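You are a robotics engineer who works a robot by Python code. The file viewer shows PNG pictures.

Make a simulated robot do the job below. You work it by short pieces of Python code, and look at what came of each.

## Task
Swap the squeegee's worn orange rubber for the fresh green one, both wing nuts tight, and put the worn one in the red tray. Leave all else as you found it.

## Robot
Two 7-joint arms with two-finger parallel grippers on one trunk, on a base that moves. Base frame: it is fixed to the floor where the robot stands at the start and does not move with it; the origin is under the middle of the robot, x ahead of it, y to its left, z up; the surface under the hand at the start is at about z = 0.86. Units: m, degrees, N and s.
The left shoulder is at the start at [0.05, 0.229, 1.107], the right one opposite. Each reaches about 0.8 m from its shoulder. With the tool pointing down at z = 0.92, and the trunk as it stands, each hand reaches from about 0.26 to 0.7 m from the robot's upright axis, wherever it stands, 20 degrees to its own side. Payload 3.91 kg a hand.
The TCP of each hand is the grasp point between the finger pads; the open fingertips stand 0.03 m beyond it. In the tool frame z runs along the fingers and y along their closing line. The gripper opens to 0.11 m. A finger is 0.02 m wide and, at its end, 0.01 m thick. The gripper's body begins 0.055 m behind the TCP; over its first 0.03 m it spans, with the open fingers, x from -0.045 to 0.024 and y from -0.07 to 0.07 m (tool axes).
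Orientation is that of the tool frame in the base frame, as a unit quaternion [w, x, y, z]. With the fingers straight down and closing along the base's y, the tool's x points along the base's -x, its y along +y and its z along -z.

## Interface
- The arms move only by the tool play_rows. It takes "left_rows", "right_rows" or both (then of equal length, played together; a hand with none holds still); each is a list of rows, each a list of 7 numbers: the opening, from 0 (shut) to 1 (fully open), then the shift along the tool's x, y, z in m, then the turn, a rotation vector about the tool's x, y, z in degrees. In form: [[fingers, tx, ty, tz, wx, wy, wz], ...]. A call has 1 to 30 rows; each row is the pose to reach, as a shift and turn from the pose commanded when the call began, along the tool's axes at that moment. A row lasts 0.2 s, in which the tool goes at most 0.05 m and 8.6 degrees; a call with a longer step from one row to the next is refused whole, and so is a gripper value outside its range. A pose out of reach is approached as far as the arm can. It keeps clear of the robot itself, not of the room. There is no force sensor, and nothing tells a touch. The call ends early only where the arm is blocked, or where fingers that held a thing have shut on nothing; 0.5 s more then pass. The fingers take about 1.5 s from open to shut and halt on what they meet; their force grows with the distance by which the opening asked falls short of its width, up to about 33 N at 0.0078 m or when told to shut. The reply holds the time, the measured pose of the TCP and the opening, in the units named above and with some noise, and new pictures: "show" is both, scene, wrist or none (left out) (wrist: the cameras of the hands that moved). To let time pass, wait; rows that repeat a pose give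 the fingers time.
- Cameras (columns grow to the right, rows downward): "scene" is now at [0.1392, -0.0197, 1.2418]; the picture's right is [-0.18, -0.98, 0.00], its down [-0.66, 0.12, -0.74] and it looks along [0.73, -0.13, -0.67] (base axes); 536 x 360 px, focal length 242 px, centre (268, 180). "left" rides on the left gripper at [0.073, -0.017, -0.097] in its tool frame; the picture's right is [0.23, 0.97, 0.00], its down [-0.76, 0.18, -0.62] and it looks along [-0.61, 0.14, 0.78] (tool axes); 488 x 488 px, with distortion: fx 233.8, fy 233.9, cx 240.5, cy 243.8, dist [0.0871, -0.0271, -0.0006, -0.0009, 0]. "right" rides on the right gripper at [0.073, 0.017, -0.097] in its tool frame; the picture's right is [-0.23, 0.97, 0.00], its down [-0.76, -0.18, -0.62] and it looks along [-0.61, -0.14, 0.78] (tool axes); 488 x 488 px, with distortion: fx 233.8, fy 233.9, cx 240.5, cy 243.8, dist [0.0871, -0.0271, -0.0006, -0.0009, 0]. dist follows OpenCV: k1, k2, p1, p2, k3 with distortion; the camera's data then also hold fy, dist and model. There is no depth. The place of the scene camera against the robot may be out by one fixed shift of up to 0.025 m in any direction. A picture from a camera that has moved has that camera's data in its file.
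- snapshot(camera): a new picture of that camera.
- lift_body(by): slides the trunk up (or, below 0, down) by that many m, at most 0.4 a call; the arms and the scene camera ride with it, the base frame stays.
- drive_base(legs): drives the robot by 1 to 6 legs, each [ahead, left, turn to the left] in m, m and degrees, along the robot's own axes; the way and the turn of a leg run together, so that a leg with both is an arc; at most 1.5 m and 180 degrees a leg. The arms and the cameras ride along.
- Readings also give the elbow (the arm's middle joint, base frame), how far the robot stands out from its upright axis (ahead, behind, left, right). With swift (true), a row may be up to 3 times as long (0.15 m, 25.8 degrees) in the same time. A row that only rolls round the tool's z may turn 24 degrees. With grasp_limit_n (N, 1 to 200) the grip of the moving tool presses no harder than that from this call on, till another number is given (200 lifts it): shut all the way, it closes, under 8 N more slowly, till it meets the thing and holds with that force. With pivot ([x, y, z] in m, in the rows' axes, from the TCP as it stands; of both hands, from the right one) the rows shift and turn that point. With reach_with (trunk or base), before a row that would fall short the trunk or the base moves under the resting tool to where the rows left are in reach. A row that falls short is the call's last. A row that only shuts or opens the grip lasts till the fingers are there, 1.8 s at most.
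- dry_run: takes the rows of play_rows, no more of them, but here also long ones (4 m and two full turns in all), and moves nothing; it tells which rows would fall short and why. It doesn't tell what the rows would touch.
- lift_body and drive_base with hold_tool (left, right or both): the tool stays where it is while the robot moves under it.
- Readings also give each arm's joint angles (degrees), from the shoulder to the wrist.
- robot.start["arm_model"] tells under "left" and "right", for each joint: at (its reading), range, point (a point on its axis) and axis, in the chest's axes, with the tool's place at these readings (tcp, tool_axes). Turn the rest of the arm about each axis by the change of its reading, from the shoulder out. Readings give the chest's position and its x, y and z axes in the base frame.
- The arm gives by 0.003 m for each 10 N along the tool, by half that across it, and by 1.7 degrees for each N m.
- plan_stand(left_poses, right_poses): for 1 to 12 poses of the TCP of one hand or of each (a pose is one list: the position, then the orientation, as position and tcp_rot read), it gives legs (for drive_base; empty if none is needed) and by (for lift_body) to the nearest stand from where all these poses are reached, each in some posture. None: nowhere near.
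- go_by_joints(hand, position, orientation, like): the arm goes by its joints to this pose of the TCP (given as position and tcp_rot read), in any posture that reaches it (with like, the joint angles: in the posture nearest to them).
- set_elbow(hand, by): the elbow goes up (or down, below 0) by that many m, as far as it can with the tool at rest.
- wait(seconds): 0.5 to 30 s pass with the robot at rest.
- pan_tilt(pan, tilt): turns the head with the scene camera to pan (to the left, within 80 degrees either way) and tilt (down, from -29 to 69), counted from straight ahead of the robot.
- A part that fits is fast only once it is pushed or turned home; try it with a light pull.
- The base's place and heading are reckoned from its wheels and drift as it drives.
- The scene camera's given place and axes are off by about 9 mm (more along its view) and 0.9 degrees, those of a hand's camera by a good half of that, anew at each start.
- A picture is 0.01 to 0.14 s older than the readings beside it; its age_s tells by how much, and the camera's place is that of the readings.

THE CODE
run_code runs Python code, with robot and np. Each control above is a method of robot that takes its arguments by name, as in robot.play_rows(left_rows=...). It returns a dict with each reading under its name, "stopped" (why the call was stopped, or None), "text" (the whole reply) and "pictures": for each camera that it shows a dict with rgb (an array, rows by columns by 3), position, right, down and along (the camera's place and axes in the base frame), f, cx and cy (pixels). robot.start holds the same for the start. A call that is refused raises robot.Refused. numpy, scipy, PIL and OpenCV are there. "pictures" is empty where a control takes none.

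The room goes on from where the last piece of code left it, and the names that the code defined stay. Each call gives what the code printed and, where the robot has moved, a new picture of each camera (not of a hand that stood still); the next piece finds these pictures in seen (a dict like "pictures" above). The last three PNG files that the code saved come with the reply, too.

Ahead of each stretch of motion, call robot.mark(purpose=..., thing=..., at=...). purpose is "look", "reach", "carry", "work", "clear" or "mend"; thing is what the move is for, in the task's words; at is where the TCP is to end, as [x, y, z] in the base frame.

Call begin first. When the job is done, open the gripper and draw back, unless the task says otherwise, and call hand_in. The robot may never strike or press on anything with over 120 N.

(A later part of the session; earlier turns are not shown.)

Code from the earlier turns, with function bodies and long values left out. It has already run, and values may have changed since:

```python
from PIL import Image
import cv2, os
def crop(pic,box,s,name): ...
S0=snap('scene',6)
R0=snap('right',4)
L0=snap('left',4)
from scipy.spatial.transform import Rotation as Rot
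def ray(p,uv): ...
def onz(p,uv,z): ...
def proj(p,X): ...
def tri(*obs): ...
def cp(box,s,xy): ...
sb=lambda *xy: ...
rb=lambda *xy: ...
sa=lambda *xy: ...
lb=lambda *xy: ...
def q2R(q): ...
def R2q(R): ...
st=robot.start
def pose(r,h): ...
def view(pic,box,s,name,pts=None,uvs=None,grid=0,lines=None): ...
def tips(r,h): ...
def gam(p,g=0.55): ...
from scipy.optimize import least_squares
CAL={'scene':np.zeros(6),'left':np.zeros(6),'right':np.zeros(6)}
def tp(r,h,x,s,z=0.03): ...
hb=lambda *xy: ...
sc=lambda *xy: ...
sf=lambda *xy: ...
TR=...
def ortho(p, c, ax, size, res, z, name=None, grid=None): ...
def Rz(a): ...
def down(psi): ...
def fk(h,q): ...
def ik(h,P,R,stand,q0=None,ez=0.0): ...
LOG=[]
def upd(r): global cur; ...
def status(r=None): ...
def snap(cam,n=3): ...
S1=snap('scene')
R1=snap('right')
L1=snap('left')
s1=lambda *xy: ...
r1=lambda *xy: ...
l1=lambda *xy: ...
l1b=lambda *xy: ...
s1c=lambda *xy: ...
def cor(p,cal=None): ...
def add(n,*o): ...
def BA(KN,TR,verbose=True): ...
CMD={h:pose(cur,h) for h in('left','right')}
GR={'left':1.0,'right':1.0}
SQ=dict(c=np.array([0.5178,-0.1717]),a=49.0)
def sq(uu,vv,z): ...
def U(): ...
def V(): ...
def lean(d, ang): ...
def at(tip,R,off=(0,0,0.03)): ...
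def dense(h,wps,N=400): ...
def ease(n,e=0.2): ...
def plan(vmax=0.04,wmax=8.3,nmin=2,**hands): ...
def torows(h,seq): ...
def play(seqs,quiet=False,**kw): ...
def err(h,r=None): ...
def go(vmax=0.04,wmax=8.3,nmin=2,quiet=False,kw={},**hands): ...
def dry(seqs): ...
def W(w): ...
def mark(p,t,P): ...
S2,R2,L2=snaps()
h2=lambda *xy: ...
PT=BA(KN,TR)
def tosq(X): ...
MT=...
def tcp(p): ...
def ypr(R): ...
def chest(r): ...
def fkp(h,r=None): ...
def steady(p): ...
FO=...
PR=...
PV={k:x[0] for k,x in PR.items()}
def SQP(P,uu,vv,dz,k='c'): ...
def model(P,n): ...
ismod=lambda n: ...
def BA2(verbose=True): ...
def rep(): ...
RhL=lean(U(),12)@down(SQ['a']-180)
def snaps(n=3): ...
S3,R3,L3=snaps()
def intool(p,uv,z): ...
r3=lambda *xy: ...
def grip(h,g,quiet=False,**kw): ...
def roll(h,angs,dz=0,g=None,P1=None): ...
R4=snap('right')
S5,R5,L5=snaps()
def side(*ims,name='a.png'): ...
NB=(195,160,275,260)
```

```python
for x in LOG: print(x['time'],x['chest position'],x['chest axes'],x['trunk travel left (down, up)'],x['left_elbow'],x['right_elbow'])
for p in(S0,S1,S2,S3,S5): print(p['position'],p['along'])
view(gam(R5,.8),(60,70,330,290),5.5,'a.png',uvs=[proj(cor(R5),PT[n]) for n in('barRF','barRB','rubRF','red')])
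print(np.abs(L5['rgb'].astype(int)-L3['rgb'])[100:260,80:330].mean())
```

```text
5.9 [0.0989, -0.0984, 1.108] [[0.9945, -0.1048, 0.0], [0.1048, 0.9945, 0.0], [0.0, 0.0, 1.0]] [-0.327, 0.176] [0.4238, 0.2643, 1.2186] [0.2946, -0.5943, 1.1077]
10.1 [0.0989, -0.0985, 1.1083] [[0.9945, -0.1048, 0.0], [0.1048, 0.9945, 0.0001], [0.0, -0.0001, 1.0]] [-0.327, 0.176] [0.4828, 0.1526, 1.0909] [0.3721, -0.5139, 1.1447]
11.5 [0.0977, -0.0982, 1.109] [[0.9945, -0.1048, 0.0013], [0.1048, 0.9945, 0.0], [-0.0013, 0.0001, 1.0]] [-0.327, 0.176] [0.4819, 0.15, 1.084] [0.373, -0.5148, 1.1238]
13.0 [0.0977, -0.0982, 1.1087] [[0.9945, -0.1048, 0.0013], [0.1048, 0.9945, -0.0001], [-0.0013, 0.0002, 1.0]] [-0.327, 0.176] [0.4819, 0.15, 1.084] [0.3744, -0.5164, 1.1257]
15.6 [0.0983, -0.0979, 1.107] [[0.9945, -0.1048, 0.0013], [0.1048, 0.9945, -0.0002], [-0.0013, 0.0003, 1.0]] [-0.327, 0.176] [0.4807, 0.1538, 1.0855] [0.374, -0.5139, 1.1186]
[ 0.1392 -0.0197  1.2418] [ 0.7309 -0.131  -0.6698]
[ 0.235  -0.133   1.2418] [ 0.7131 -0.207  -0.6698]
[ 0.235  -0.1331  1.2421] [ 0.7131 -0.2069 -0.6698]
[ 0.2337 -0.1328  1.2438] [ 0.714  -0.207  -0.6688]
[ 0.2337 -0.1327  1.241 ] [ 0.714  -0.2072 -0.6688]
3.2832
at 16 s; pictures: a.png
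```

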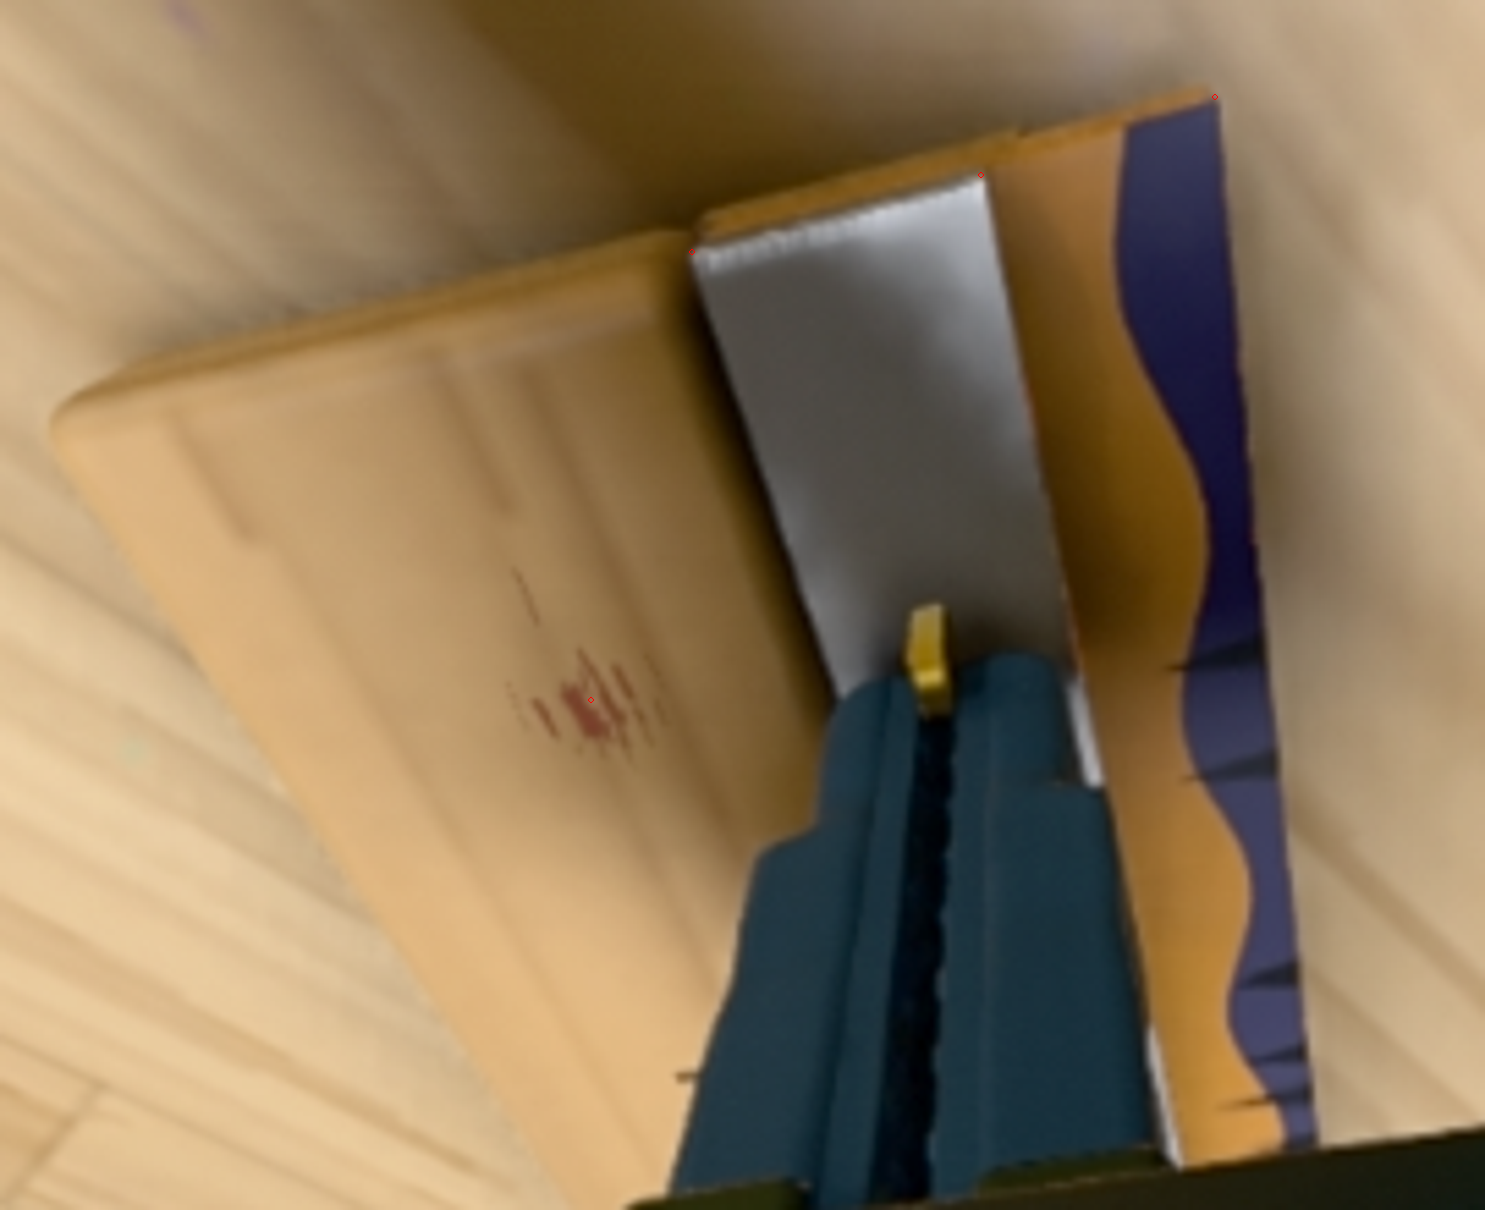

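```python
for p in(S0,S1,S2,S3,S5): p['rd']['scenepos']=p['position']
def chestA(r): return Rot.from_matrix(np.array(r['chest axes']).T).as_matrix()
DS=np.mean([chestA(p['rd']).T@(p['position']-p['rd']['chest position']) for p in(S0,S1,S2,S3,S5)],0);print(DS)
def chest(r):
    A=chestA(r)
    return (r['scenepos']-A@DS if 'scenepos' in r else np.array(r['chest position'])),A
def upd(r):
    global cur
    if 'scene' in r['pictures']: r['scenepos']=r['pictures']['scene']['position']
    cur=r;LOG.append({k:v for k,v in r.items() if k!='pictures'});return r
_play=play
def play(seqs,quiet=False,**kw): return _play(seqs,quiet,**{'show':'scene',**kw})
for p in(R0,L0,R1,L1,R2,L2,R3,L3,R4,R5,L5):
    steady(p);h=p['cam'];print(h,tosq(fkp(h,p['rd'])[0]),tosq(p['raw'][0]),tosq(pose(p['rd'],h)[0]),tosq(p['rd']['cmd'][h][0]) if 'cmd' in p['rd'] else '')
r5=lambda *xy:cp((60,70),5.5,xy);l3=lambda *xy:cp((60,60),4.5,xy)
add('nutR',(R3,r3(527,678)));add('barRF',(R3,r3(508,1106)),(R5,r5(986,178)));add('barRB',(R3,r3(791,1060)),(R5,r5(693,257)));add('rubRF',(R3,r3(303,1098)),(R5,r5(1218,101)));add('red',(R3,r3(1085,622)),(R5,r5(587,708)))
add('nutL',(L3,l3(473,743)));add('barLF',(L3,l3(331,355)));add('barLB',(L3,l3(591,417)));add('rubLF',(L3,l3(135,276)));add('blue',(L3,l3(760,688)))
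BA2()
```

```text
[ 0.1391 -0.0202  0.1341]
right [-146.9  -93.2 1049.2] [-147.2  -93.4 1049.5] [-148.   -92.2 1050.6] 
left [  92.6 -324.7 1107.9] [  91.3 -324.8 1108.5] [  92.7 -324.  1108.5] 
right [-200.1   50.5 1049.2] [-199.5   49.9 1050.6] [-200.6   51.5 1048.6] 
left [  62.9 -154.7 1108. ] [  61.2 -154.  1109.2] [  61.4 -154.7 1107.8] 
right [-74.6  -1.4 959.2] [-74.5  -1.2 960.1] [-74.4  -1.4 958.7] [-75.1  -0.8 958. ]
left [111.7  50.2 940.3] [109.4  48.9 940.9] [110.7  50.9 940. ] [111.2  49.1 941.3]
right [-74.7  -0.2 922.3] [-74.9  -0.9 921.8] [-75.1   0.1 922.5] [-75.  -0. 922.]
left [109.2  49.5 915.4] [107.2  48.  915.7] [107.5  49.6 914.5] [109.2  50.  908.8]
right [-74.8   0.2 922.6] [-75.1  -0.3 924.2] [-75.2   0.5 922.9] [-75.  -0. 922.]
right [-74.6   0.3 923.4] [-75.2  -0.5 923.8] [-74.9  -0.3 921.7] [-75.   -0.  922.7]
left [108.6  50.  915.7] [107.2  48.1 915.7] [107.5  49.6 914.5] [109.2  50.  908.8]
scene [-0.0109  0.0139  0.0047] [-0.3549  0.6775  0.7089]
left [-0.0022  0.0019  0.0026] [-0.8524 -0.8203  0.3849]
right [0.0051 0.0012 0.001 ] [-0.5277 -0.419  -0.5753]
{'fx': (0.0095, 0.0002), 'fy': (0.0014, 0.0003), 'fz': (0.0299, 0.0007), 'cx': (0.5185, 0.0002), 'cy': (-0.1721, 0.0002), 'ca': (0.8535, 0.0015), 'zb': (0.8819, 0.0008), 'hs': (0.0083, 0.0003), 'us': (0.075, 0.0002), 'ul': (0.1254, 0.0002), 'vb': (0.0141, 0.0001), 'vr': (0.0361, 0.0002), 'tb': (0.0061, 0.0003), 'zp': (0.8639, 0.0014)} 48.90078389217443
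fing [ 0.4 -1.5] [ 0.3 -1.3] [ 1.  -0.2] [ 1.1 -0.4] [ 0.3 -0.4] [-0.  -0.1] [ 1.7 -0.9] [ 0.1 -0.1] [ 0.3 -0.4] [-0.6  1.1] [-1.1  0.2] [-0.8  0.6] [-0.4  1. ] [0.1 0.5] [-0.4  1.3] [-1.9  1.8] [-0.7  1.5] [-0.5  1.7]
nutR [ 0.4692 -0.2286  0.8902] [ 0.1 -0.2] [0.2 0.1] [-0.1 -0.1] [ 0.2 -0.1] [ 0.9 -0.1] [0.1 0. ] [-0.6  0.5]
nutL [ 0.5678 -0.1156  0.8902] [0.6 0. ] [-0.4  0.3] [0.4 0.5] [0.6 0. ] [-0.5 -0.1] [-0.5 -0.3]
barRF [ 0.4254 -0.2573  0.8819] [ 0.2 -0.3] [0.  0.7] [-0.1  0.2] [-0.2 -0.3] [-0.1 -0.6] [-0.1  0. ] [ 0.  -0.2] [-0.4  0.2]
barRB [ 0.4467 -0.2758  0.8819] [-0.2 -0.3] [-0.2  0.2] [-0.2  0.3] [-0.2  0. ] [0.2 0.2] [ 0.5 -0.5] [-0.1 -0.1] [-0.  -0.1]
rubRF [ 0.4089 -0.2428  0.8758] [ 0.2 -0.3] [-0.4  0.4] [-0.6 -0.4] [ 0.7 -0.5] [-0.3 -0.5] [0.3 0. ] [ 0.2 -0. ] [ 0. -0.]
plRF [ 0.5332 -0.0062  0.8639] [ 0.3 -0. ] [-0.   0.1] [-0.2  0.5] [-0.   0.2]
plRB [ 0.6164 -0.0178  0.8639] [0.2 0. ] [-0.   0.3] [0.1 0.2] [ 0.3 -0. ]
plLF [0.5719 0.2621 0.864 ] [0.5 0.2] [0.7 0.3] [-0.1 -0.1]
gRF [0.6048 0.3281 0.8659] [-0.7 -0.2] [-0.2 -0.2] [-0.1 -0. ]
gLF [0.6184 0.3782 0.8642] [ 0.2 -0.2] [0.5 0.1] [-0.1 -0.2]
rib1 [0.5715 0.1751 0.873 ] [ 0.5 -0. ] [ 0.2 -0.1] [-0.1 -0.1]
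rib2 [0.5577 0.076  0.8721] [ 0.3 -0.1] [-0.  0.] [0.1 0.2] [0.3 0.1]
matLF [0.4771 0.3668 0.4667] [-0.3  0.2] [-1.   0.1]
barLF [ 0.5902 -0.0684  0.8819] [-0.4 -0.6] [ 0.3 -0.5] [-0.1  0.2] [0.8 0.1]
barLB [ 0.6115 -0.0869  0.8819] [-0.6  0.4] [-0.2 -0. ] [-0.4  1. ] [0.8 0.2]
rubLF [ 0.5737 -0.0539  0.8758] [0.2 0.1] [0.4 0.8] [-0.6 -0.6] [ 0.7 -0.2]
red [ 0.4963 -0.2643  0.8821] [0.2 0.1] [-0.1  0.3] [-0.1  0.7] [ 0.5 -0.2] [-0.2  0.1] [ 0.3 -0.2]
blue [ 0.6072 -0.1306  0.8827] [ 0.1 -0. ] [-0.1  0.2] [-0.4  0.5] [ 0.3 -0.2] [-0.4 -0. ] [-0.1 -0.2]
blk [ 0.5704 -0.155   0.8819] [-0.1 -0.2] [0.1 0. ] [-0.2 -0.2]
plLB [0.6557 0.2508 0.8638] [-0.2 -0. ] [ 0.4 -0.1]
gh1 [0.6649 0.3548 0.864 ] [-0. -0.] [-0. -0.]
gRB [0.8554 0.2732 0.8622] [-0.1 -0.2] [0.1 0.2]
at 16 s; pictures: none, as the robot has not moved
```

```python
SQ.update(c=np.array([PV['cx'],PV['cy']]),a=np.degrees(PV['ca']))
BACK=[10,31,54,78,102,126,149,170,180]
def back(h,sign,P1,w=0.044,angs=BACK,quiet=False):
    return play({h:[(CMD[h][0],CMD[h][1],W(w))]+roll(h,[sign*a for a in angs],g=W(w),P1=P1)},quiet)
def hsnap(h,n=3):
    p=snap(h,n);p['rd']=LOG[-1];return steady(p)
back('right',-1,sq(-.075,0,.9227))
R6=hsnap('right')
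side(*[view(gam(p,.7),(210,170,265,245),12,None) for p in(R3,R6)])
```

```text
t 18.6 trunk [-0.327, 0.176] []
  left [108.6  50.1 916.1] fk-cmd [-0.3 -0.6  7.2] [ 0.21 -0.31  0.02] read-cmd [-1.4 -1.2  5.7] [ 0.29 -0.26  0.1 ] w 0.0297 [84.7, 14.7, -82.4, 68.0, 94.0, -90.2, -71.9]
  right [-74.2   1.3 922.5] fk-cmd [ 1.5 -0.3 -0.2] [-0.18 -0.39 -0.29] read-cmd [ 1.9  0.  -0.1] [-0.07 -0.41 -0.29] w 0.0441 [93.4, 33.6, -93.3, 115.2, -88.4, 87.6, 26.8]
at 19 s; pictures: scene, right, a.png
```

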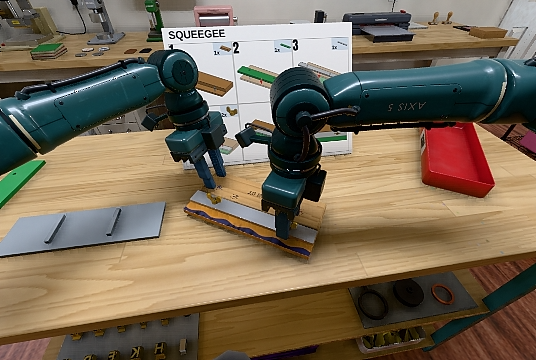

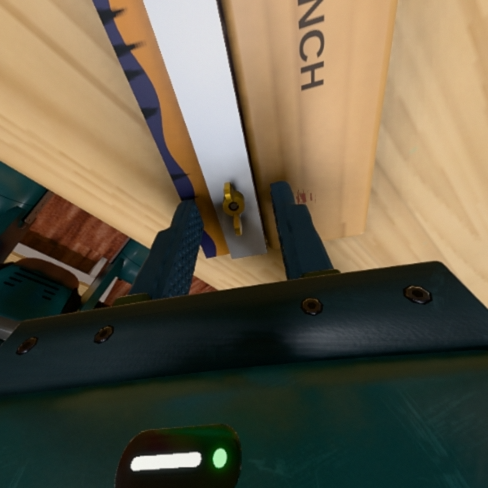

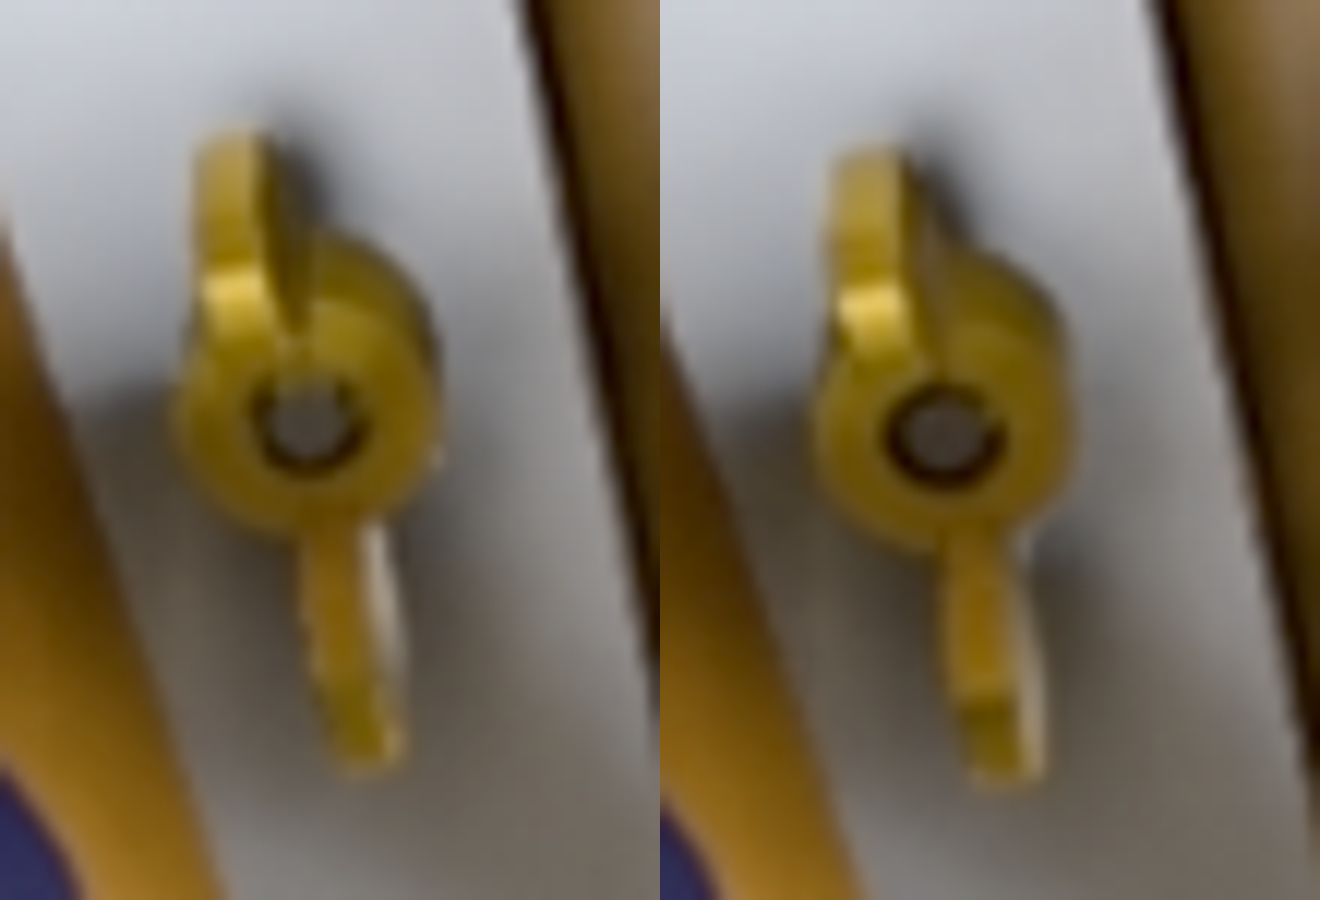

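```python
from scipy.ndimage import gaussian_filter as gf, map_coordinates as mc
def bp(p,s=1.0):
    g=np.log(p['rgb'].astype(float)+20);return gf(g,(s,s,0))-gf(g,(3*s,3*s,0))
def rays(p,uv):
    K=np.array([[p['f'],0,p['cx']],[0,p['fy'],p['cy']],[0,0,1]])
    xy=cv2.undistortPointsIter(np.array(uv,float).reshape(-1,1,2),K,np.array(p['dist']),None,None,(3,50,1e-9))[:,0]
    return xy[:,:1]*p['right']+xy[:,1:]*p['down']+p['along']
def handmask(p):
    c=cor(p);T,R=p['tcp'];w=p['rd'][p['cam']+'_grip_width']/2;m=np.zeros((488,488),np.uint8)
    for s in(-1,1):
        P=[T+R@[x,s*(w+y),z] for x in(-.011,.011) for y,z in((0,.031),(.013,.031),(.018,.005),(0,-.05),(.022,-.05))]
        cv2.fillConvexPoly(m,cv2.convexHull(proj(c,np.array(P)).astype(np.int32)),1)
    cv2.fillConvexPoly(m,np.array([[0,312],[440,252],[488,250],[488,488],[0,488]] if p['cam']=='right' else [[0,240],[48,248],[488,312],[488,488],[0,488]]),1)
    return cv2.dilate(m,np.ones((13,13),np.uint8))>0
def samp(B,uv): return np.stack([mc(B[...,k],[uv[:,1],uv[:,0]],order=1,mode='nearest') for k in range(3)],1)
def moved(c,T,x):
    q=dict(c);D=cv2.Rodrigues(np.array(x[3:],float))[0]
    q['position']=T+x[:3]+D@(c['position']-T)
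    for k in('right','down','along'): q[k]=D@c[k]
    return q
def relpose(p,ref,woodonly=False,notrub=False):
    cr=cor(ref);c=cor(p);T,R=p['tcp'];zb=PV['zb']
    jj,ii=np.mgrid[4:300,4:484];uv=np.stack([ii.ravel(),jj.ravel()],1);d=rays(cr,uv);o=cr['position'];Xs=[];us=[]
    hm=handmask(ref)
    for z,v0,v1 in([(zb,.02,.076)] if woodonly else [(zb,-.017,.076)] if notrub else [(zb,-.017,.076),(zb-.006,-.039,-.02)]):
        X=o+d*((z-o[2])/d[:,2:3]);D=X-sq(0,0,0);a=D@U();b=D@V()
        k=(b>v0)&(b<v1)&(np.abs(a)<np.where(b<.012,.127,.12))&~hm[uv[:,1],uv[:,0]]&(np.hypot((np.abs(a)-.075)/1.8,b)>.018)&(d[:,2]<0)
        Xs.append(X[k]);us.append(uv[k])
    X=np.concatenate(Xs);uv=np.concatenate(us);q=proj(c,X).round().astype(int)
    k=(q>4).all(1)&(q<483).all(1);X,uv,q=X[k],uv[k],q[k];k=~handmask(p)[q[:,1],q[:,0]];X,uv=X[k],uv[k]
    x=np.zeros(6)
    for s in(2.5,1.0):
        A=bp(ref,s);B=bp(p,s);e=gf(np.abs(A).sum(2),1)[uv[:,1],uv[:,0]];k=np.argsort(-e)[:4000];a=A[uv[k,1],uv[k,0]]
        f=lambda x:np.concatenate([(samp(B,proj(moved(c,T,x),X[k]))-a).ravel()/.1,x[3:]/.002])
        r=least_squares(lambda y:f((y-1)*1e-2),x*100+1,loss='soft_l1',diff_step=1e-3);x=(r.x-1)*1e-2
    p['vis']=moved(c,T,x);p['vtcp']=(T+x[:3],cv2.Rodrigues(x[3:])[0]@R)
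    return tosq(T+x[:3]),np.round(ypr(p['vtcp'][1]),2),round(float(np.sqrt(np.mean(r.fun**2))),2)
def nuth(p,ref,uu,h0=0):
    cr=cor(ref);zt=PV['zb']+PV['hs']
    g=np.mgrid[-8.5:8.6:.4,-8.5:8.6:.4].reshape(2,-1).T/1000;rr=np.hypot(*g.T);g=g[(rr>.004)&(rr<.0085)&((np.abs(g[:,1])>.003))]
    X=[sq(uu+a,b,zt) for a,b in g]+[sq(uu+s*a,b,zt+.009) for s in(-1,1) for a in np.arange(.009,.0195,.0004) for b in np.arange(-.003,.0031,.0004)]
    X=np.array(X);a=samp(bp(ref),proj(cr,X));B=bp(p);hs=np.arange(h0-3,h0+4,.05)
    cc=[np.corrcoef(a.ravel(),samp(B,proj(p['vis'],X+[0,0,h/1000])).ravel())[0,1] for h in hs]
    return round(float(hs[np.argmax(cc)]),2),round(float(max(cc)),2)
print(tosq(R3['tcp'][0]),relpose(R4,R3),relpose(R6,R3),nuth(R6,R3,-.075),relpose(R2,R3),nuth(R2,R3,-.075),tosq(R2['tcp'][0]),relpose(R5,R3),tosq(R5['tcp'][0]))
```

```text
[-74.8  -0.1 922.2] (array([-74.9,   0.2, 922.7]), array([-131.1 ,    0.03,   -0.05]), 0.21) (array([-74.4,   0.9, 922.4]), array([-131.25,    0.07,    0.42]), 0.3) (0.45, 0.91) (array([-74.4,  -1.1, 960. ]), array([-131.04,    0.08,   -0.14]), 0.53) (0.15, 0.81) [-74.6  -1.2 959.3] (array([-74.8,   0.1, 923.8]), array([48.65,  0.09, -0.04]), 0.72) [-74.8   0.3 923.2]
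at 19 s; pictures: none, as the robot has not moved
```

```python
TURN=[9,29,52,76,100,124,148,169,180]
def wingh(p,ref,uu,h0=0):
    cr=ref['vis'];zt=PV['zb']+PV['hs']+ref.get('h',0)/1000;s=np.sign(ref['tcp'][1][:,0]@U())
    X=np.array([sq(uu+s*a,b,zt+.009) for a in np.arange(.0155,.0215,.0003) for b in np.arange(-.004,.0041,.0003)])
    a=samp(bp(ref),proj(cr,X));a=a[:,0]-a[:,2];B=bp(p);hs=np.arange(h0-3,h0+4,.05);cc=[]
    for h in hs:
        b=samp(B,proj(p['vis'],X+[0,0,(h-ref.get('h',0))/1000]));cc.append(np.corrcoef(a,b[:,0]-b[:,2])[0,1])
    return round(float(hs[np.argmax(cc)]),2),round(float(max(cc)),2)
R5['h']=0.5
NS={'right':1,'left':0};HIST=[]
def unstroke(h,uu,refs,bias=0.001):
    n=NS[h]+1
    play({h:[(CMD[h][0],CMD[h][1],0)]+roll(h,TURN,g=0,P1=sq(uu,0,.922+.0005*n+bias))},True);NS[h]=n
    p=hsnap(h);HIST.append(p);a=relpose(p,refs[1]);b=wingh(p,refs[1],uu,n*.5)
    print(n,'end',a,'cmd',round(CMD[h][0][2]*1000,1),'fk',tosq(fkp(h)[0])[2],'wing',b,'w',cur[h+'_grip_width']);return b[0]
def unback(h,uu,refs):
    n=NS[h];back(h,-1,sq(uu,0,.922+.0005*n),quiet=True)
    p=hsnap(h);HIST.append(p);a=relpose(p,refs[0]);b=nuth(p,refs[0],uu,n*.5);print(n,'   open',a,'nut',b);return b[0]
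for i in range(2):
    x=unstroke('right',-.075,(R3,R5))
    if x>NS['right']*.5+.8: break
    unback('right',-.075,(R3,R5))
side(*[view(gam(p,.7),(210,170,265,245),7,None) for p in HIST[-4:]])
```

```text
2 end (array([-75.1,   0.2, 923.1]), array([49.01,  0.08, -0.13]), 0.19) cmd 924.0 fk 923.2 wing (0.15, 0.96) w 0.0025
2    open (array([-74.4,  -0. , 922.5]), array([-131.52,    0.04,    0.21]), 0.26) nut (0.75, 0.96)
3 end (array([-75. ,   0.2, 923.9]), array([48.93,  0.09, -0.16]), 0.18) cmd 924.5 fk 924.1 wing (1.15, 0.99) w 0.0027
3    open (array([-73.9,   0.2, 923.7]), array([-131.08,   -0.13,    0.24]), 0.23) nut (1.25, 0.9)
at 31 s; pictures: scene, a.png
```

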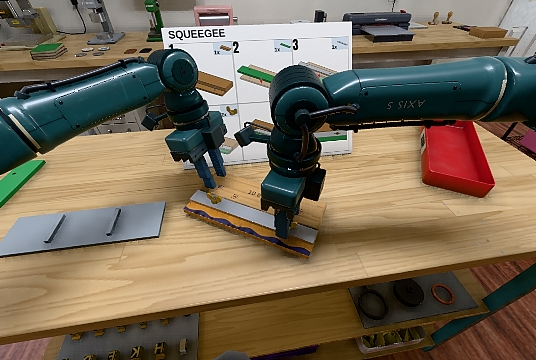

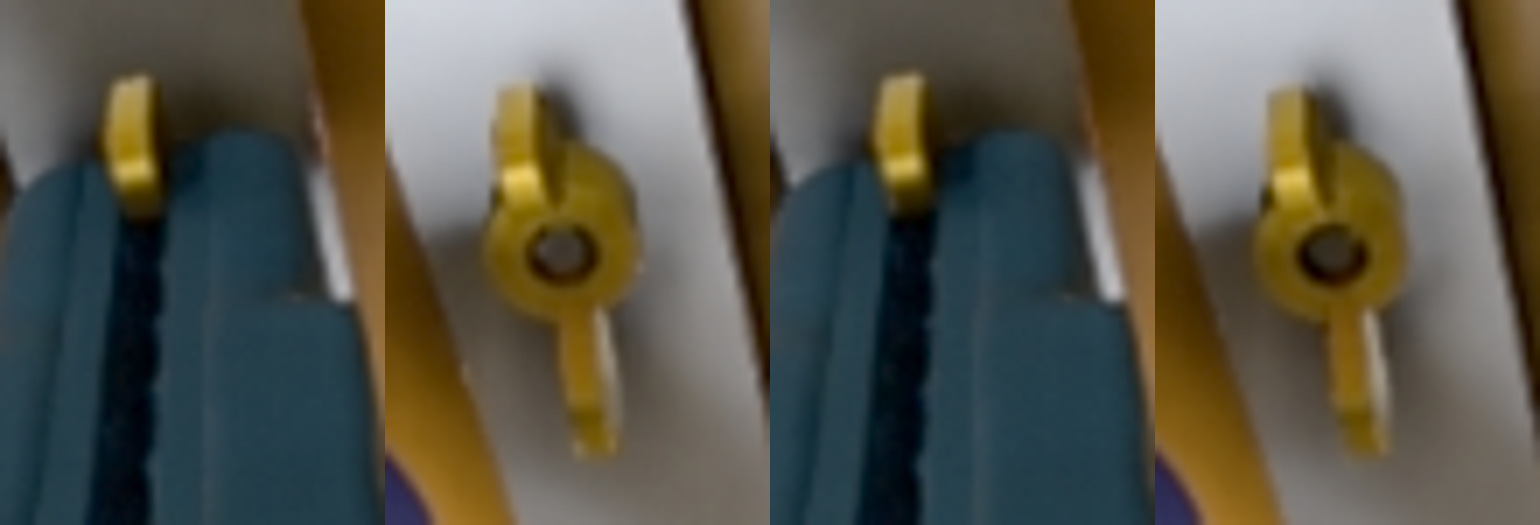

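```python
PH=0.4
def unstroke(h,uu,refs,bias=0.002):
    n=NS[h]+1
    play({h:[(CMD[h][0],CMD[h][1],0)]+roll(h,TURN,g=0,P1=sq(uu,0,.9222+PH*n/1000+bias))},True);NS[h]=n
    p=hsnap(h);HIST.append(p);a=relpose(p,refs[1]);b=wingh(p,refs[1],uu,n*PH)
    print(n,'end',a,'cmd',round(CMD[h][0][2]*1000,1),'fk',tosq(fkp(h)[0])[2],'wing',b,'w',cur[h+'_grip_width']);return b[0]
def unback(h,uu,refs):
    n=NS[h];back(h,-1,sq(uu,0,.9222+PH*n/1000),quiet=True)
    p=hsnap(h);HIST.append(p);a=relpose(p,refs[0]);b=nuth(p,refs[0],uu,n*PH);print(n,'   open',a,'nut',b);return b[0]
def unscrew(h,uu,refs,k):
    for i in range(k):
        x=unstroke(h,uu,refs)
        if x>NS[h]*PH+1.0: print('FREE?');break
        x=unback(h,uu,refs)
        if abs(x-NS[h]*PH)>0.8: print('HEIGHT?');break
unscrew('right',-.075,(R3,R5),4)
side(*[view(gam(p,.7),(210,170,265,245),7,None) for p in HIST[-4:]])
```

```text
4 end (array([-75.6,   0.3, 924.4]), array([48.78,  0.06,  0.  ]), 0.19) cmd 925.8 fk 924.2 wing (1.25, 0.98) w 0.0025
4    open (array([-75.1,   0.2, 923.3]), array([-131.36,    0.01,   -0.11]), 0.26) nut (2.0, 0.95)
5 end (array([-74.8,   0.3, 923.8]), array([48.95, -0.27, -0.11]), 0.17) cmd 926.2 fk 924.2 wing (5.95, 0.0) w 0.0116
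FREE?
at 40 s; pictures: scene, right, a.png
```

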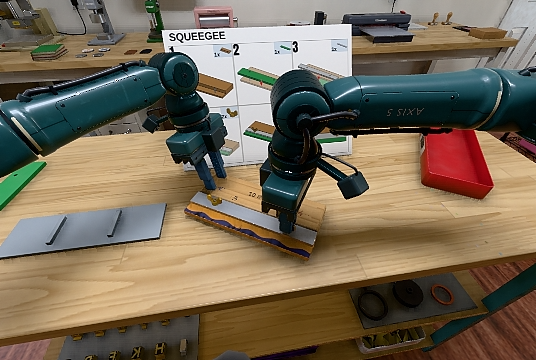

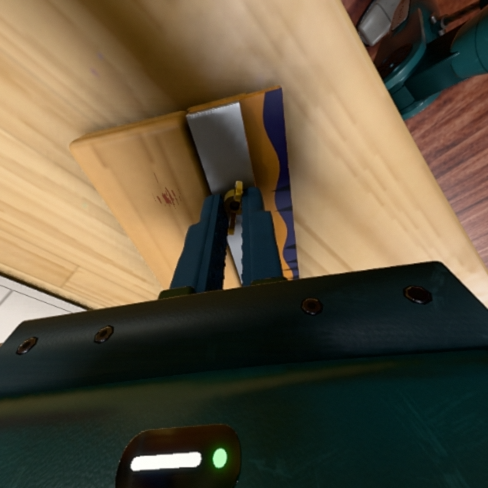

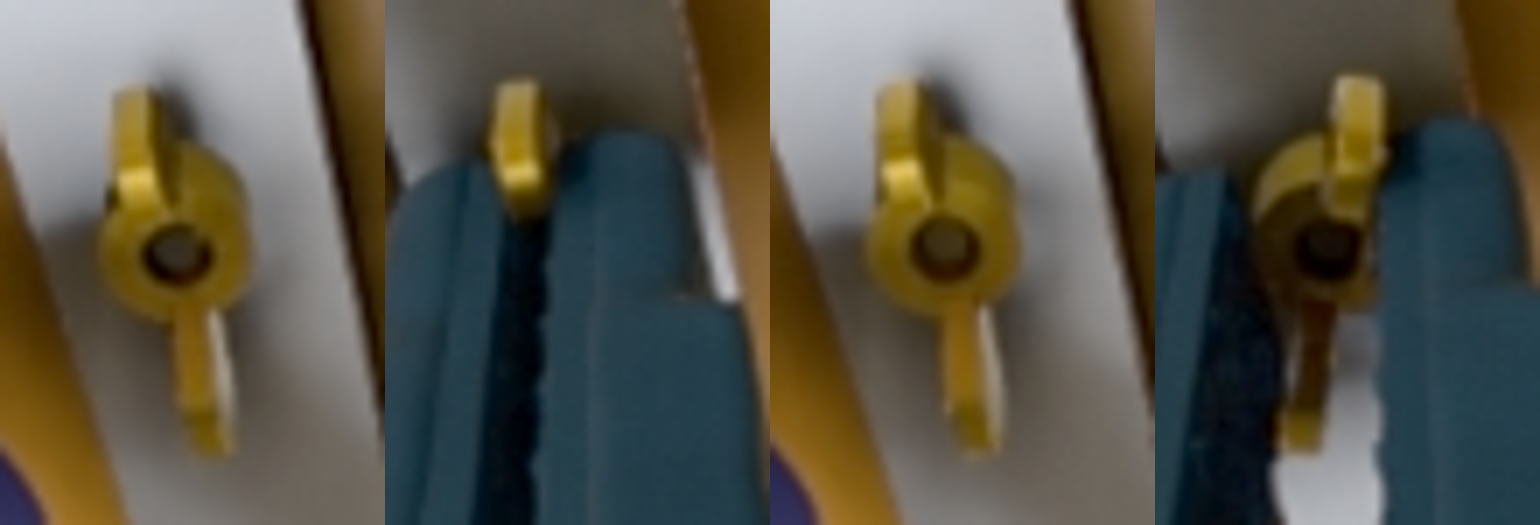

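```python
p=HIST[-1]
a=onz(p['vis'],(238.7,193.2),.9035);b=onz(p['vis'],(230.3,231),.9035);d=b-a;lag=SQ['a']-np.degrees(np.arctan2(d[1],d[0]));print(tosq(a),tosq(b),lag)
PH=0.5;Z0=.9232
def unstroke(h,uu,refs,bias=0.002,angs=TURN):
    n=NS[h]+1
    play({h:[(CMD[h][0],CMD[h][1],0)]+roll(h,angs,g=0,P1=sq(uu,0,Z0+PH*n/1000+bias))},True);NS[h]=n
    p=hsnap(h);HIST.append(p);a=relpose(p,refs[1]);b=wingh(p,refs[1],uu,n*PH)
    print(n,'end',a,'cmd',round(CMD[h][0][2]*1000,1),'fk',tosq(fkp(h)[0])[2],'wing',b,'w',cur[h+'_grip_width']);return b[0]
def unback(h,uu,refs):
    n=NS[h];back(h,-1,sq(uu,0,Z0+PH*n/1000),quiet=True)
    p=hsnap(h);HIST.append(p);a=relpose(p,refs[0]);b=nuth(p,refs[0],uu,n*PH);print(n,'   open',a,'nut',b);return b[0]
def ramp(tot,mx=23.8):
    n=2
    while True:
        w=np.ones(n);w[0]=w[-1]=.45
        if n>4: w[1]=w[-2]=.87
        a=np.cumsum(w)/w.sum()*tot
        if abs(tot)*w.max()/w.sum()<=mx: return list(a)
        n+=1
assert 10<lag<35
back('right',-1,sq(-.075,0,Z0+.0025),angs=ramp(180+lag),quiet=True)
x=unstroke('right',-.075,(R3,R5),angs=ramp(180+lag))
if x<4: 
    unback('right',-.075,(R3,R5));unscrew('right',-.075,(R3,R5),1)
rep()
side(*[view(gam(p,.7),(210,170,265,245),7,None) for p in HIST[-4:]])
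```

```text
[-87.5  -5.6 903.5] [-63.8   5.3 903.5] 24.664012961608123
6 end (array([-74.8,   0.2, 925.8]), array([49.25, -0.13, -0.14]), 0.23) cmd 928.2 fk 926.7 wing (2.15, 0.97) w 0.0023
6    open (array([-75. ,  -0.1, 926.7]), array([-131.3 ,   -0.03,    0.15]), 0.26) nut (2.9, 0.93)
7 end (array([-75.1,   0.3, 926.6]), array([48.79,  0.17, -0.04]), 0.22) cmd 928.7 fk 926.9 wing (3.3, 0.98) w 0.0025
7    open (array([-74.6,  -0.2, 926.4]), array([-131.49,   -0.01,    0.09]), 0.26) nut (3.35, 0.95)
t 56.2 trunk [-0.333, 0.17] []
  left [108.5  50.4 915.8] fk-cmd [-0.2 -0.9  7. ] [ 0.11 -0.29  0.05] read-cmd [-1.3 -1.6  5.7] [ 0.14 -0.2   0.11] w 0.0296 [84.1, 14.7, -82.7, 67.9, 93.7, -89.5, -72.1]
  right [-74.8   0.4 926.3] fk-cmd [ 0.4 -0.1 -0.4] [-0.05 -0.05 -0.38] read-cmd [ 0.  -1.5 -0.4] [-0.1  -0.05 -0.44] w 0.0443 [90.6, 33.7, -90.7, 115.2, -89.7, 89.5, 26.9]
at 56 s; pictures: scene, right, a.png
```

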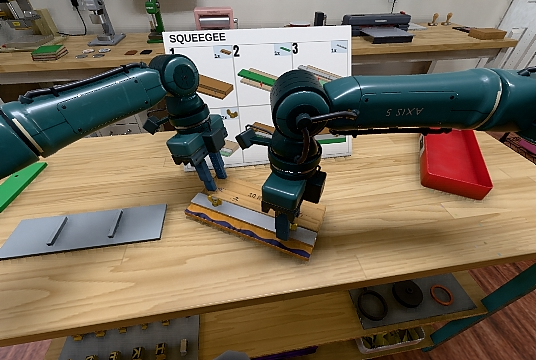

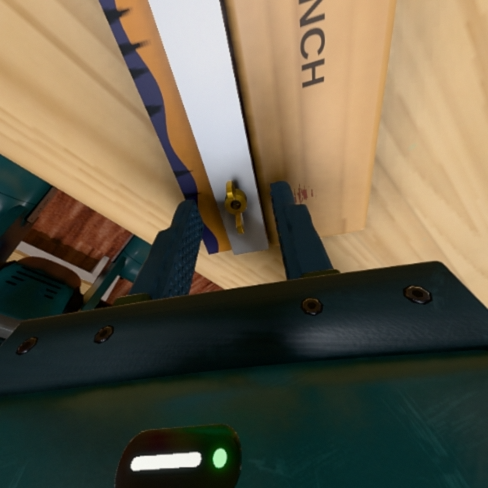

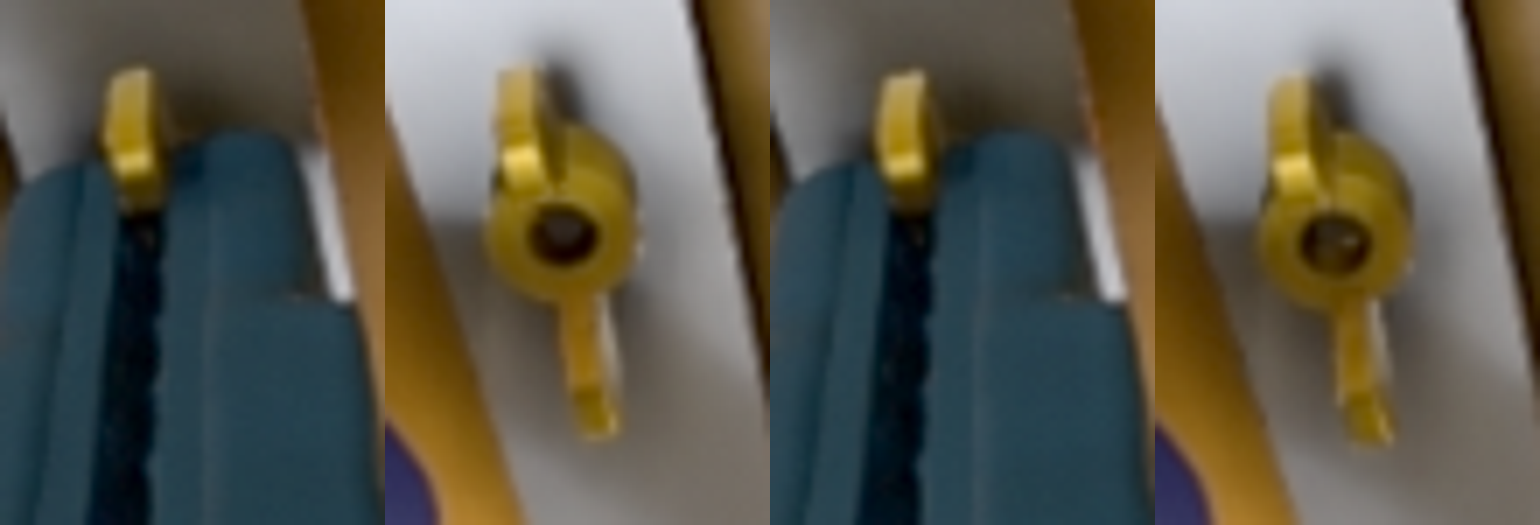

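```python
Z0=.9234
def unscrew(h,uu,refs,k):
    for i in range(k):
        x=unstroke(h,uu,refs);lagz=(CMD[h][0][2]-HIST[-1]['vtcp'][0][2])*1000
        if x>NS[h]*PH+0.6 or lagz<0.8 or cur[h+'_grip_width']>.005: print('FREE?');break
        x=unback(h,uu,refs)
        if abs(x-NS[h]*PH)>0.7: print('HEIGHT?');break
unscrew('right',-.075,(R3,R5),4)
side(*[view(gam(p,.7),(210,170,265,245),7,None) for p in HIST[-4:]])
```

```text
8 end (array([-75. ,   0.4, 926.8]), array([48.96,  0.11,  0.11]), 0.23) cmd 929.4 fk 927.5 wing (3.5, 0.93) w 0.0026
8    open (array([-74.6,  -0.1, 927. ]), array([-131.49,    0.13,    0.4 ]), 0.28) nut (3.95, 0.94)
9 end (array([-74.9,  -0.3, 929.7]), array([48.96,  0.08, -0.06]), 0.26) cmd 929.9 fk 929.7 wing (5.85, 0.9) w 0.0025
FREE?
at 66 s; pictures: scene, right, a.png
```

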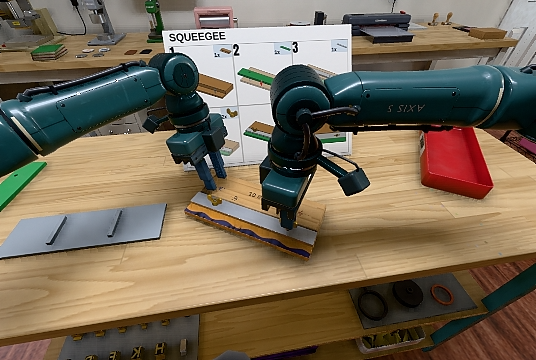

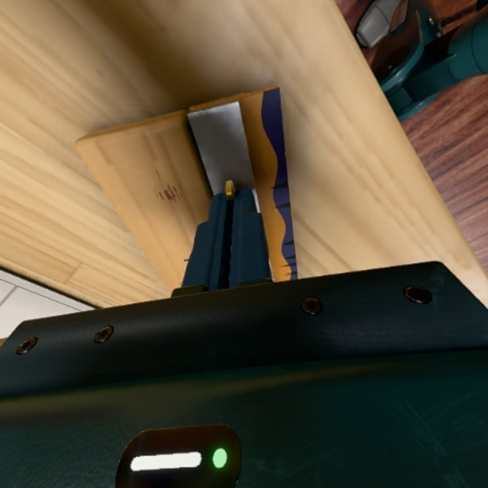

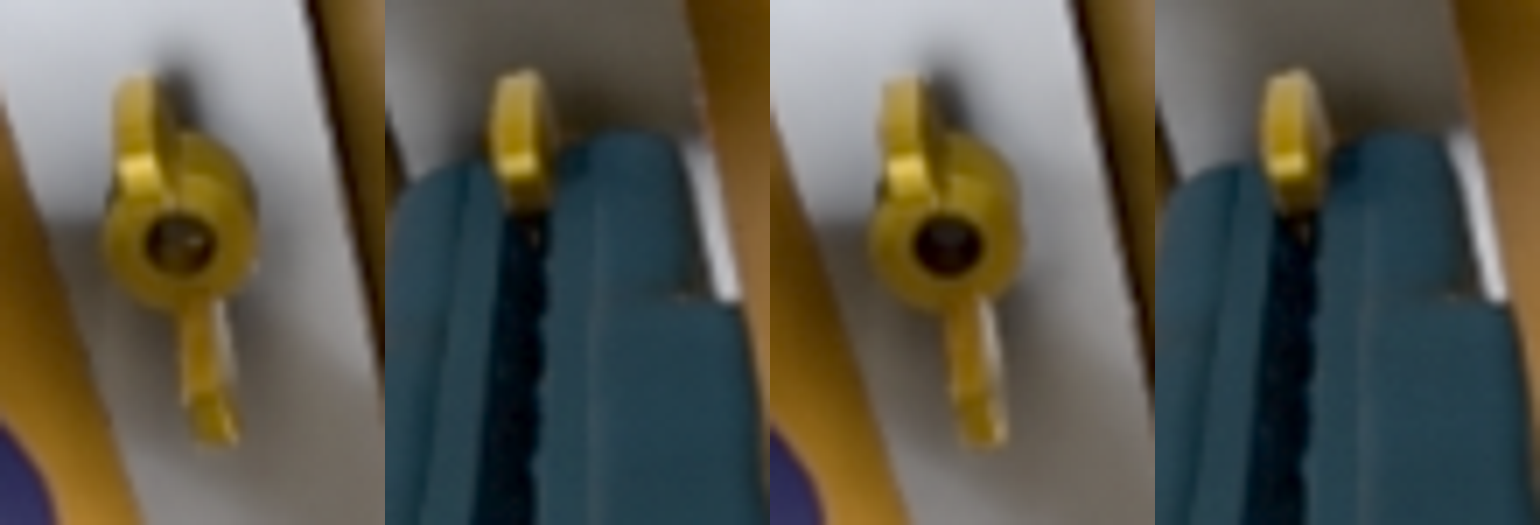

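```python
RFREE=HIST[-1]
PARK={'right':(sq(-.20,.045,.9006),down(15)),'left':(np.array([.49,-.03,.9006]),down(20))}
P,R=PARK['right']
mark('carry','right wing nut',P)
play({'right':[(sq(-.075,0,z),CMD['right'][1],0) for z in(.9325,.936,.941)]})
p=hsnap('right');print(relpose(p,R5));RUP=p
if p['vtcp'][0][2]>.9385:
    go(vmax=0.03,right=[(sq(-.10,.008,.949),down(42),0),(P+[0,0,.032]+U()*.012,down(18),0),(P+[0,0,.008],R,0),(P,R,0)])
    R7=hsnap('right')
    side(*[view(gam(p,.7),(195,150,280,245),6,None) for p in(RFREE,RUP,R7)])
```

```text
t 66.6 trunk [-0.333, 0.17] []
  left [108.4  50.4 916. ] fk-cmd [-0.2 -0.9  7.1] [ 0.16 -0.3  -0.  ] read-cmd [-1.3 -1.6  5.7] [ 0.14 -0.2   0.11] w 0.0296 [84.5, 14.7, -83.0, 67.9, 94.1, -89.5, -72.1]
  right [-74.8  -0.  941.6] fk-cmd [0.1 0.2 0.6] [ 0.   -0.13 -0.24] read-cmd [-0.6 -1.1 -0.4] [ 0.05 -0.1  -0.29] w 0.0025 [92.1, 33.7, -89.1, 115.2, -87.6, 91.1, -153.2]
(array([-74.8,  -0.7, 941.4]), array([48.79,  0.  , -0.06]), 0.33)
t 68.4 trunk [-0.333, 0.17] []
  left [108.4  50.4 916. ] fk-cmd [-0.2 -0.9  7.1] [ 0.16 -0.3  -0.  ] read-cmd [-1.3 -1.6  5.7] [ 0.14 -0.2   0.11] w 0.0296 [84.5, 14.7, -83.0, 67.9, 94.1, -89.5, -72.1]
  right [-200.8   46.2  900.1] fk-cmd [ 0.4 -1.4 -0.5] [-0.17  0.08 -0.33] read-cmd [-0.1 -1.   0.2] [ 0.   0.  -0.3] w 0.0025 [86.2, 60.9, -91.0, 128.8, -94.1, 88.0, -132.7]
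at 68 s; pictures: scene, right, a.png
```

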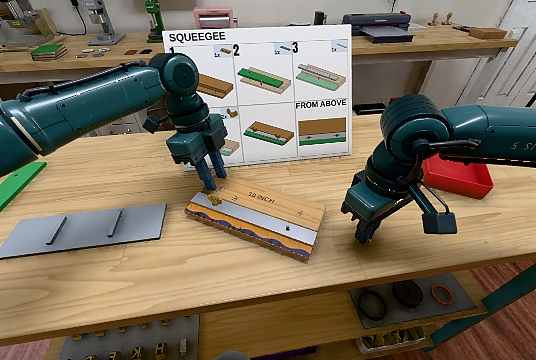

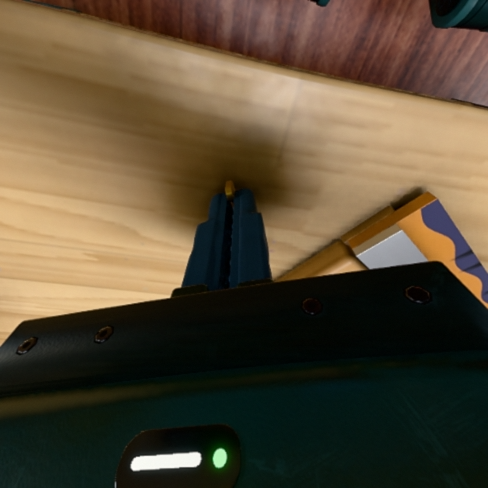

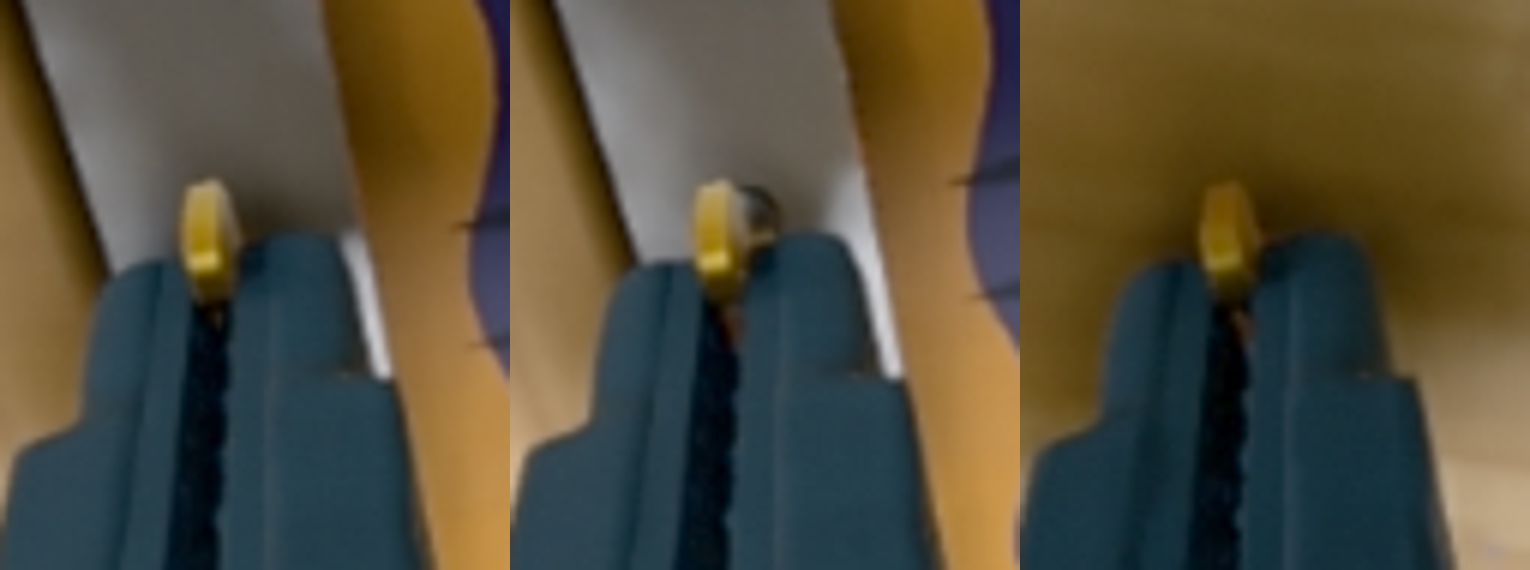

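```python
def onplane(c,uv,P,n): o,d=ray(c,uv);return o+d*((P-o)@n)/(d@n)
for n,xy in dict(barF=(331,355),barB=(591,417),barFb=(350,323),barBb=(601,385),rubF=(135,276),rubFb=(170,240),rubBb=(613,350),ledgeFt=(340,279),ledgeFb=(353,255),ledgeBb=(641,322),woodb=(900,393)).items(): print(n,tosq(onplane(cor(L3),l3(*xy),sq(.1254,0,0),U())))
# bench height from texture match between right-hand views
def ncc(a,b):
    f=lambda x:(lambda g:gf(g,1.5)-gf(g,8))(np.log(x.astype(float).mean(2)+10))
    return np.corrcoef(f(a).ravel(),f(b).ravel())[0,1]
zs=np.arange(.853,.867,.0005)
for A,B,c in((R7,R1,(0.39,-0.43)),(R7,R5,(0.385,-0.30)),(R3,R5,tuple(sq(-.07,.115,0)[:2])),(R3,R5,tuple(sq(-.07,-.07,0)[:2]))):
    cc=[ncc(ortho(cor(A),c,0,(.04,.04),.0004,z),ortho(cor(B),c,0,(.04,.04),.0004,z)) for z in zs];print(zs[np.argmax(cc)],max(cc))
```

```text
barF [125.4 -14.4 882.1]
barB [125.4  13.7 882. ]
barFb [125.4 -14.6 874.9]
barBb [125.4  13.7 875. ]
rubF [125.4 -36.2 876.2]
rubFb [125.4 -36.2 867.2]
rubBb [125.4  13.8 866.7]
ledgeFt [125.4 -18.3 866.2]
ledgeFb [125.4 -18.6 860.1]
ledgeBb [125.4  16.  858.5]
woodb [125.4  50.6 860.6]
0.8579999999999994 0.8630524896169778
0.8584999999999994 0.05213545743293998
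0.8604999999999992 0.7626272630687635
0.8594999999999993 0.8999605914541339
at 68 s; pictures: none, as the robot has not moved
```

```python
P,R=PARK['right'];P=P-[0,0,.001]
mark('clear','right wing nut',P)
play({'right':[(P,R,0),(P,R,W(.03))]},True)
R8=hsnap('right')
def hold(h,z):
    if h=='left': Rh=lean(U(),12)@down(SQ['a']-180);return (at(sq(.103,.05,z),Rh),Rh,W(.03))
    Rh=Rz(-14)@lean(-U(),12)@down(SQ['a']);return (at(sq(-.101,.05,z),Rh),Rh,W(.03))
RL=down(SQ['a']-180)
mark('reach','left wing nut',sq(.075,0,Z0))
go(vmax=.02,right=[(P+[0,0,.022],R,W(.03)),(hold('right',.908)[0]-U()*.03,hold('right',0)[1],W(.03)),hold('right',.892),hold('right',.880)],
   left=[hold('left',.902),(sq(.085,.022,.945),lean(U(),5)@RL,W(.044)),(sq(.075,0,.936),RL,W(.044)),(sq(.075,0,Z0),RL,W(.044))])
S9,R9,L9=snaps()
side(view(gam(R8,.7),(195,160,280,255),8,None),view(gam(L9,.7),(200,160,285,255),8,None,uvs=[proj(cor(L9),sq(.075,0,.891))]))
print(relpose(R9,R5),tosq(R9['tcp'][0]),relpose(L9,L3),tosq(L9['tcp'][0]))
view(L9,(150,60,440,290),5,'b.png',uvs=[proj(cor(L9),PT[n]) for n in('barLF','barLB','rubLF','blue')])
```

```text
t 71.7 trunk [-0.333, 0.17] []
  left [ 76.1  -0.6 923.9] fk-cmd [0.3 1.3 0.5] [ 0.03 -0.07  0.23] read-cmd [0.3 1.5 0. ] [ 0.2  -0.16  0.28] w 0.0451 [87.2, 18.6, -86.4, 89.2, 87.3, -92.7, -54.4]
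  right [-106.9   49.4  915.9] fk-cmd [ 0.8 -0.5  6.6] [ 0.06 -0.21 -0.26] read-cmd [ 0.9 -1.   4.9] [-0.09 -0.18 -0.16] w 0.0302 [86.8, 49.5, -88.9, 122.2, -99.0, 79.7, -147.4]
(array([-108.1,   49.9,  915.4]), array([ 34.75, -12.18,   0.09]), 0.67) [-107.    49.3  915.7] (array([ 76.1,  -2.6, 923.7]), array([-130.95,   -0.8 ,    0.23]), 0.64) [ 75.9  -0.8 923.8]
at 72 s; pictures: scene, right, left, a.png, b.png
```

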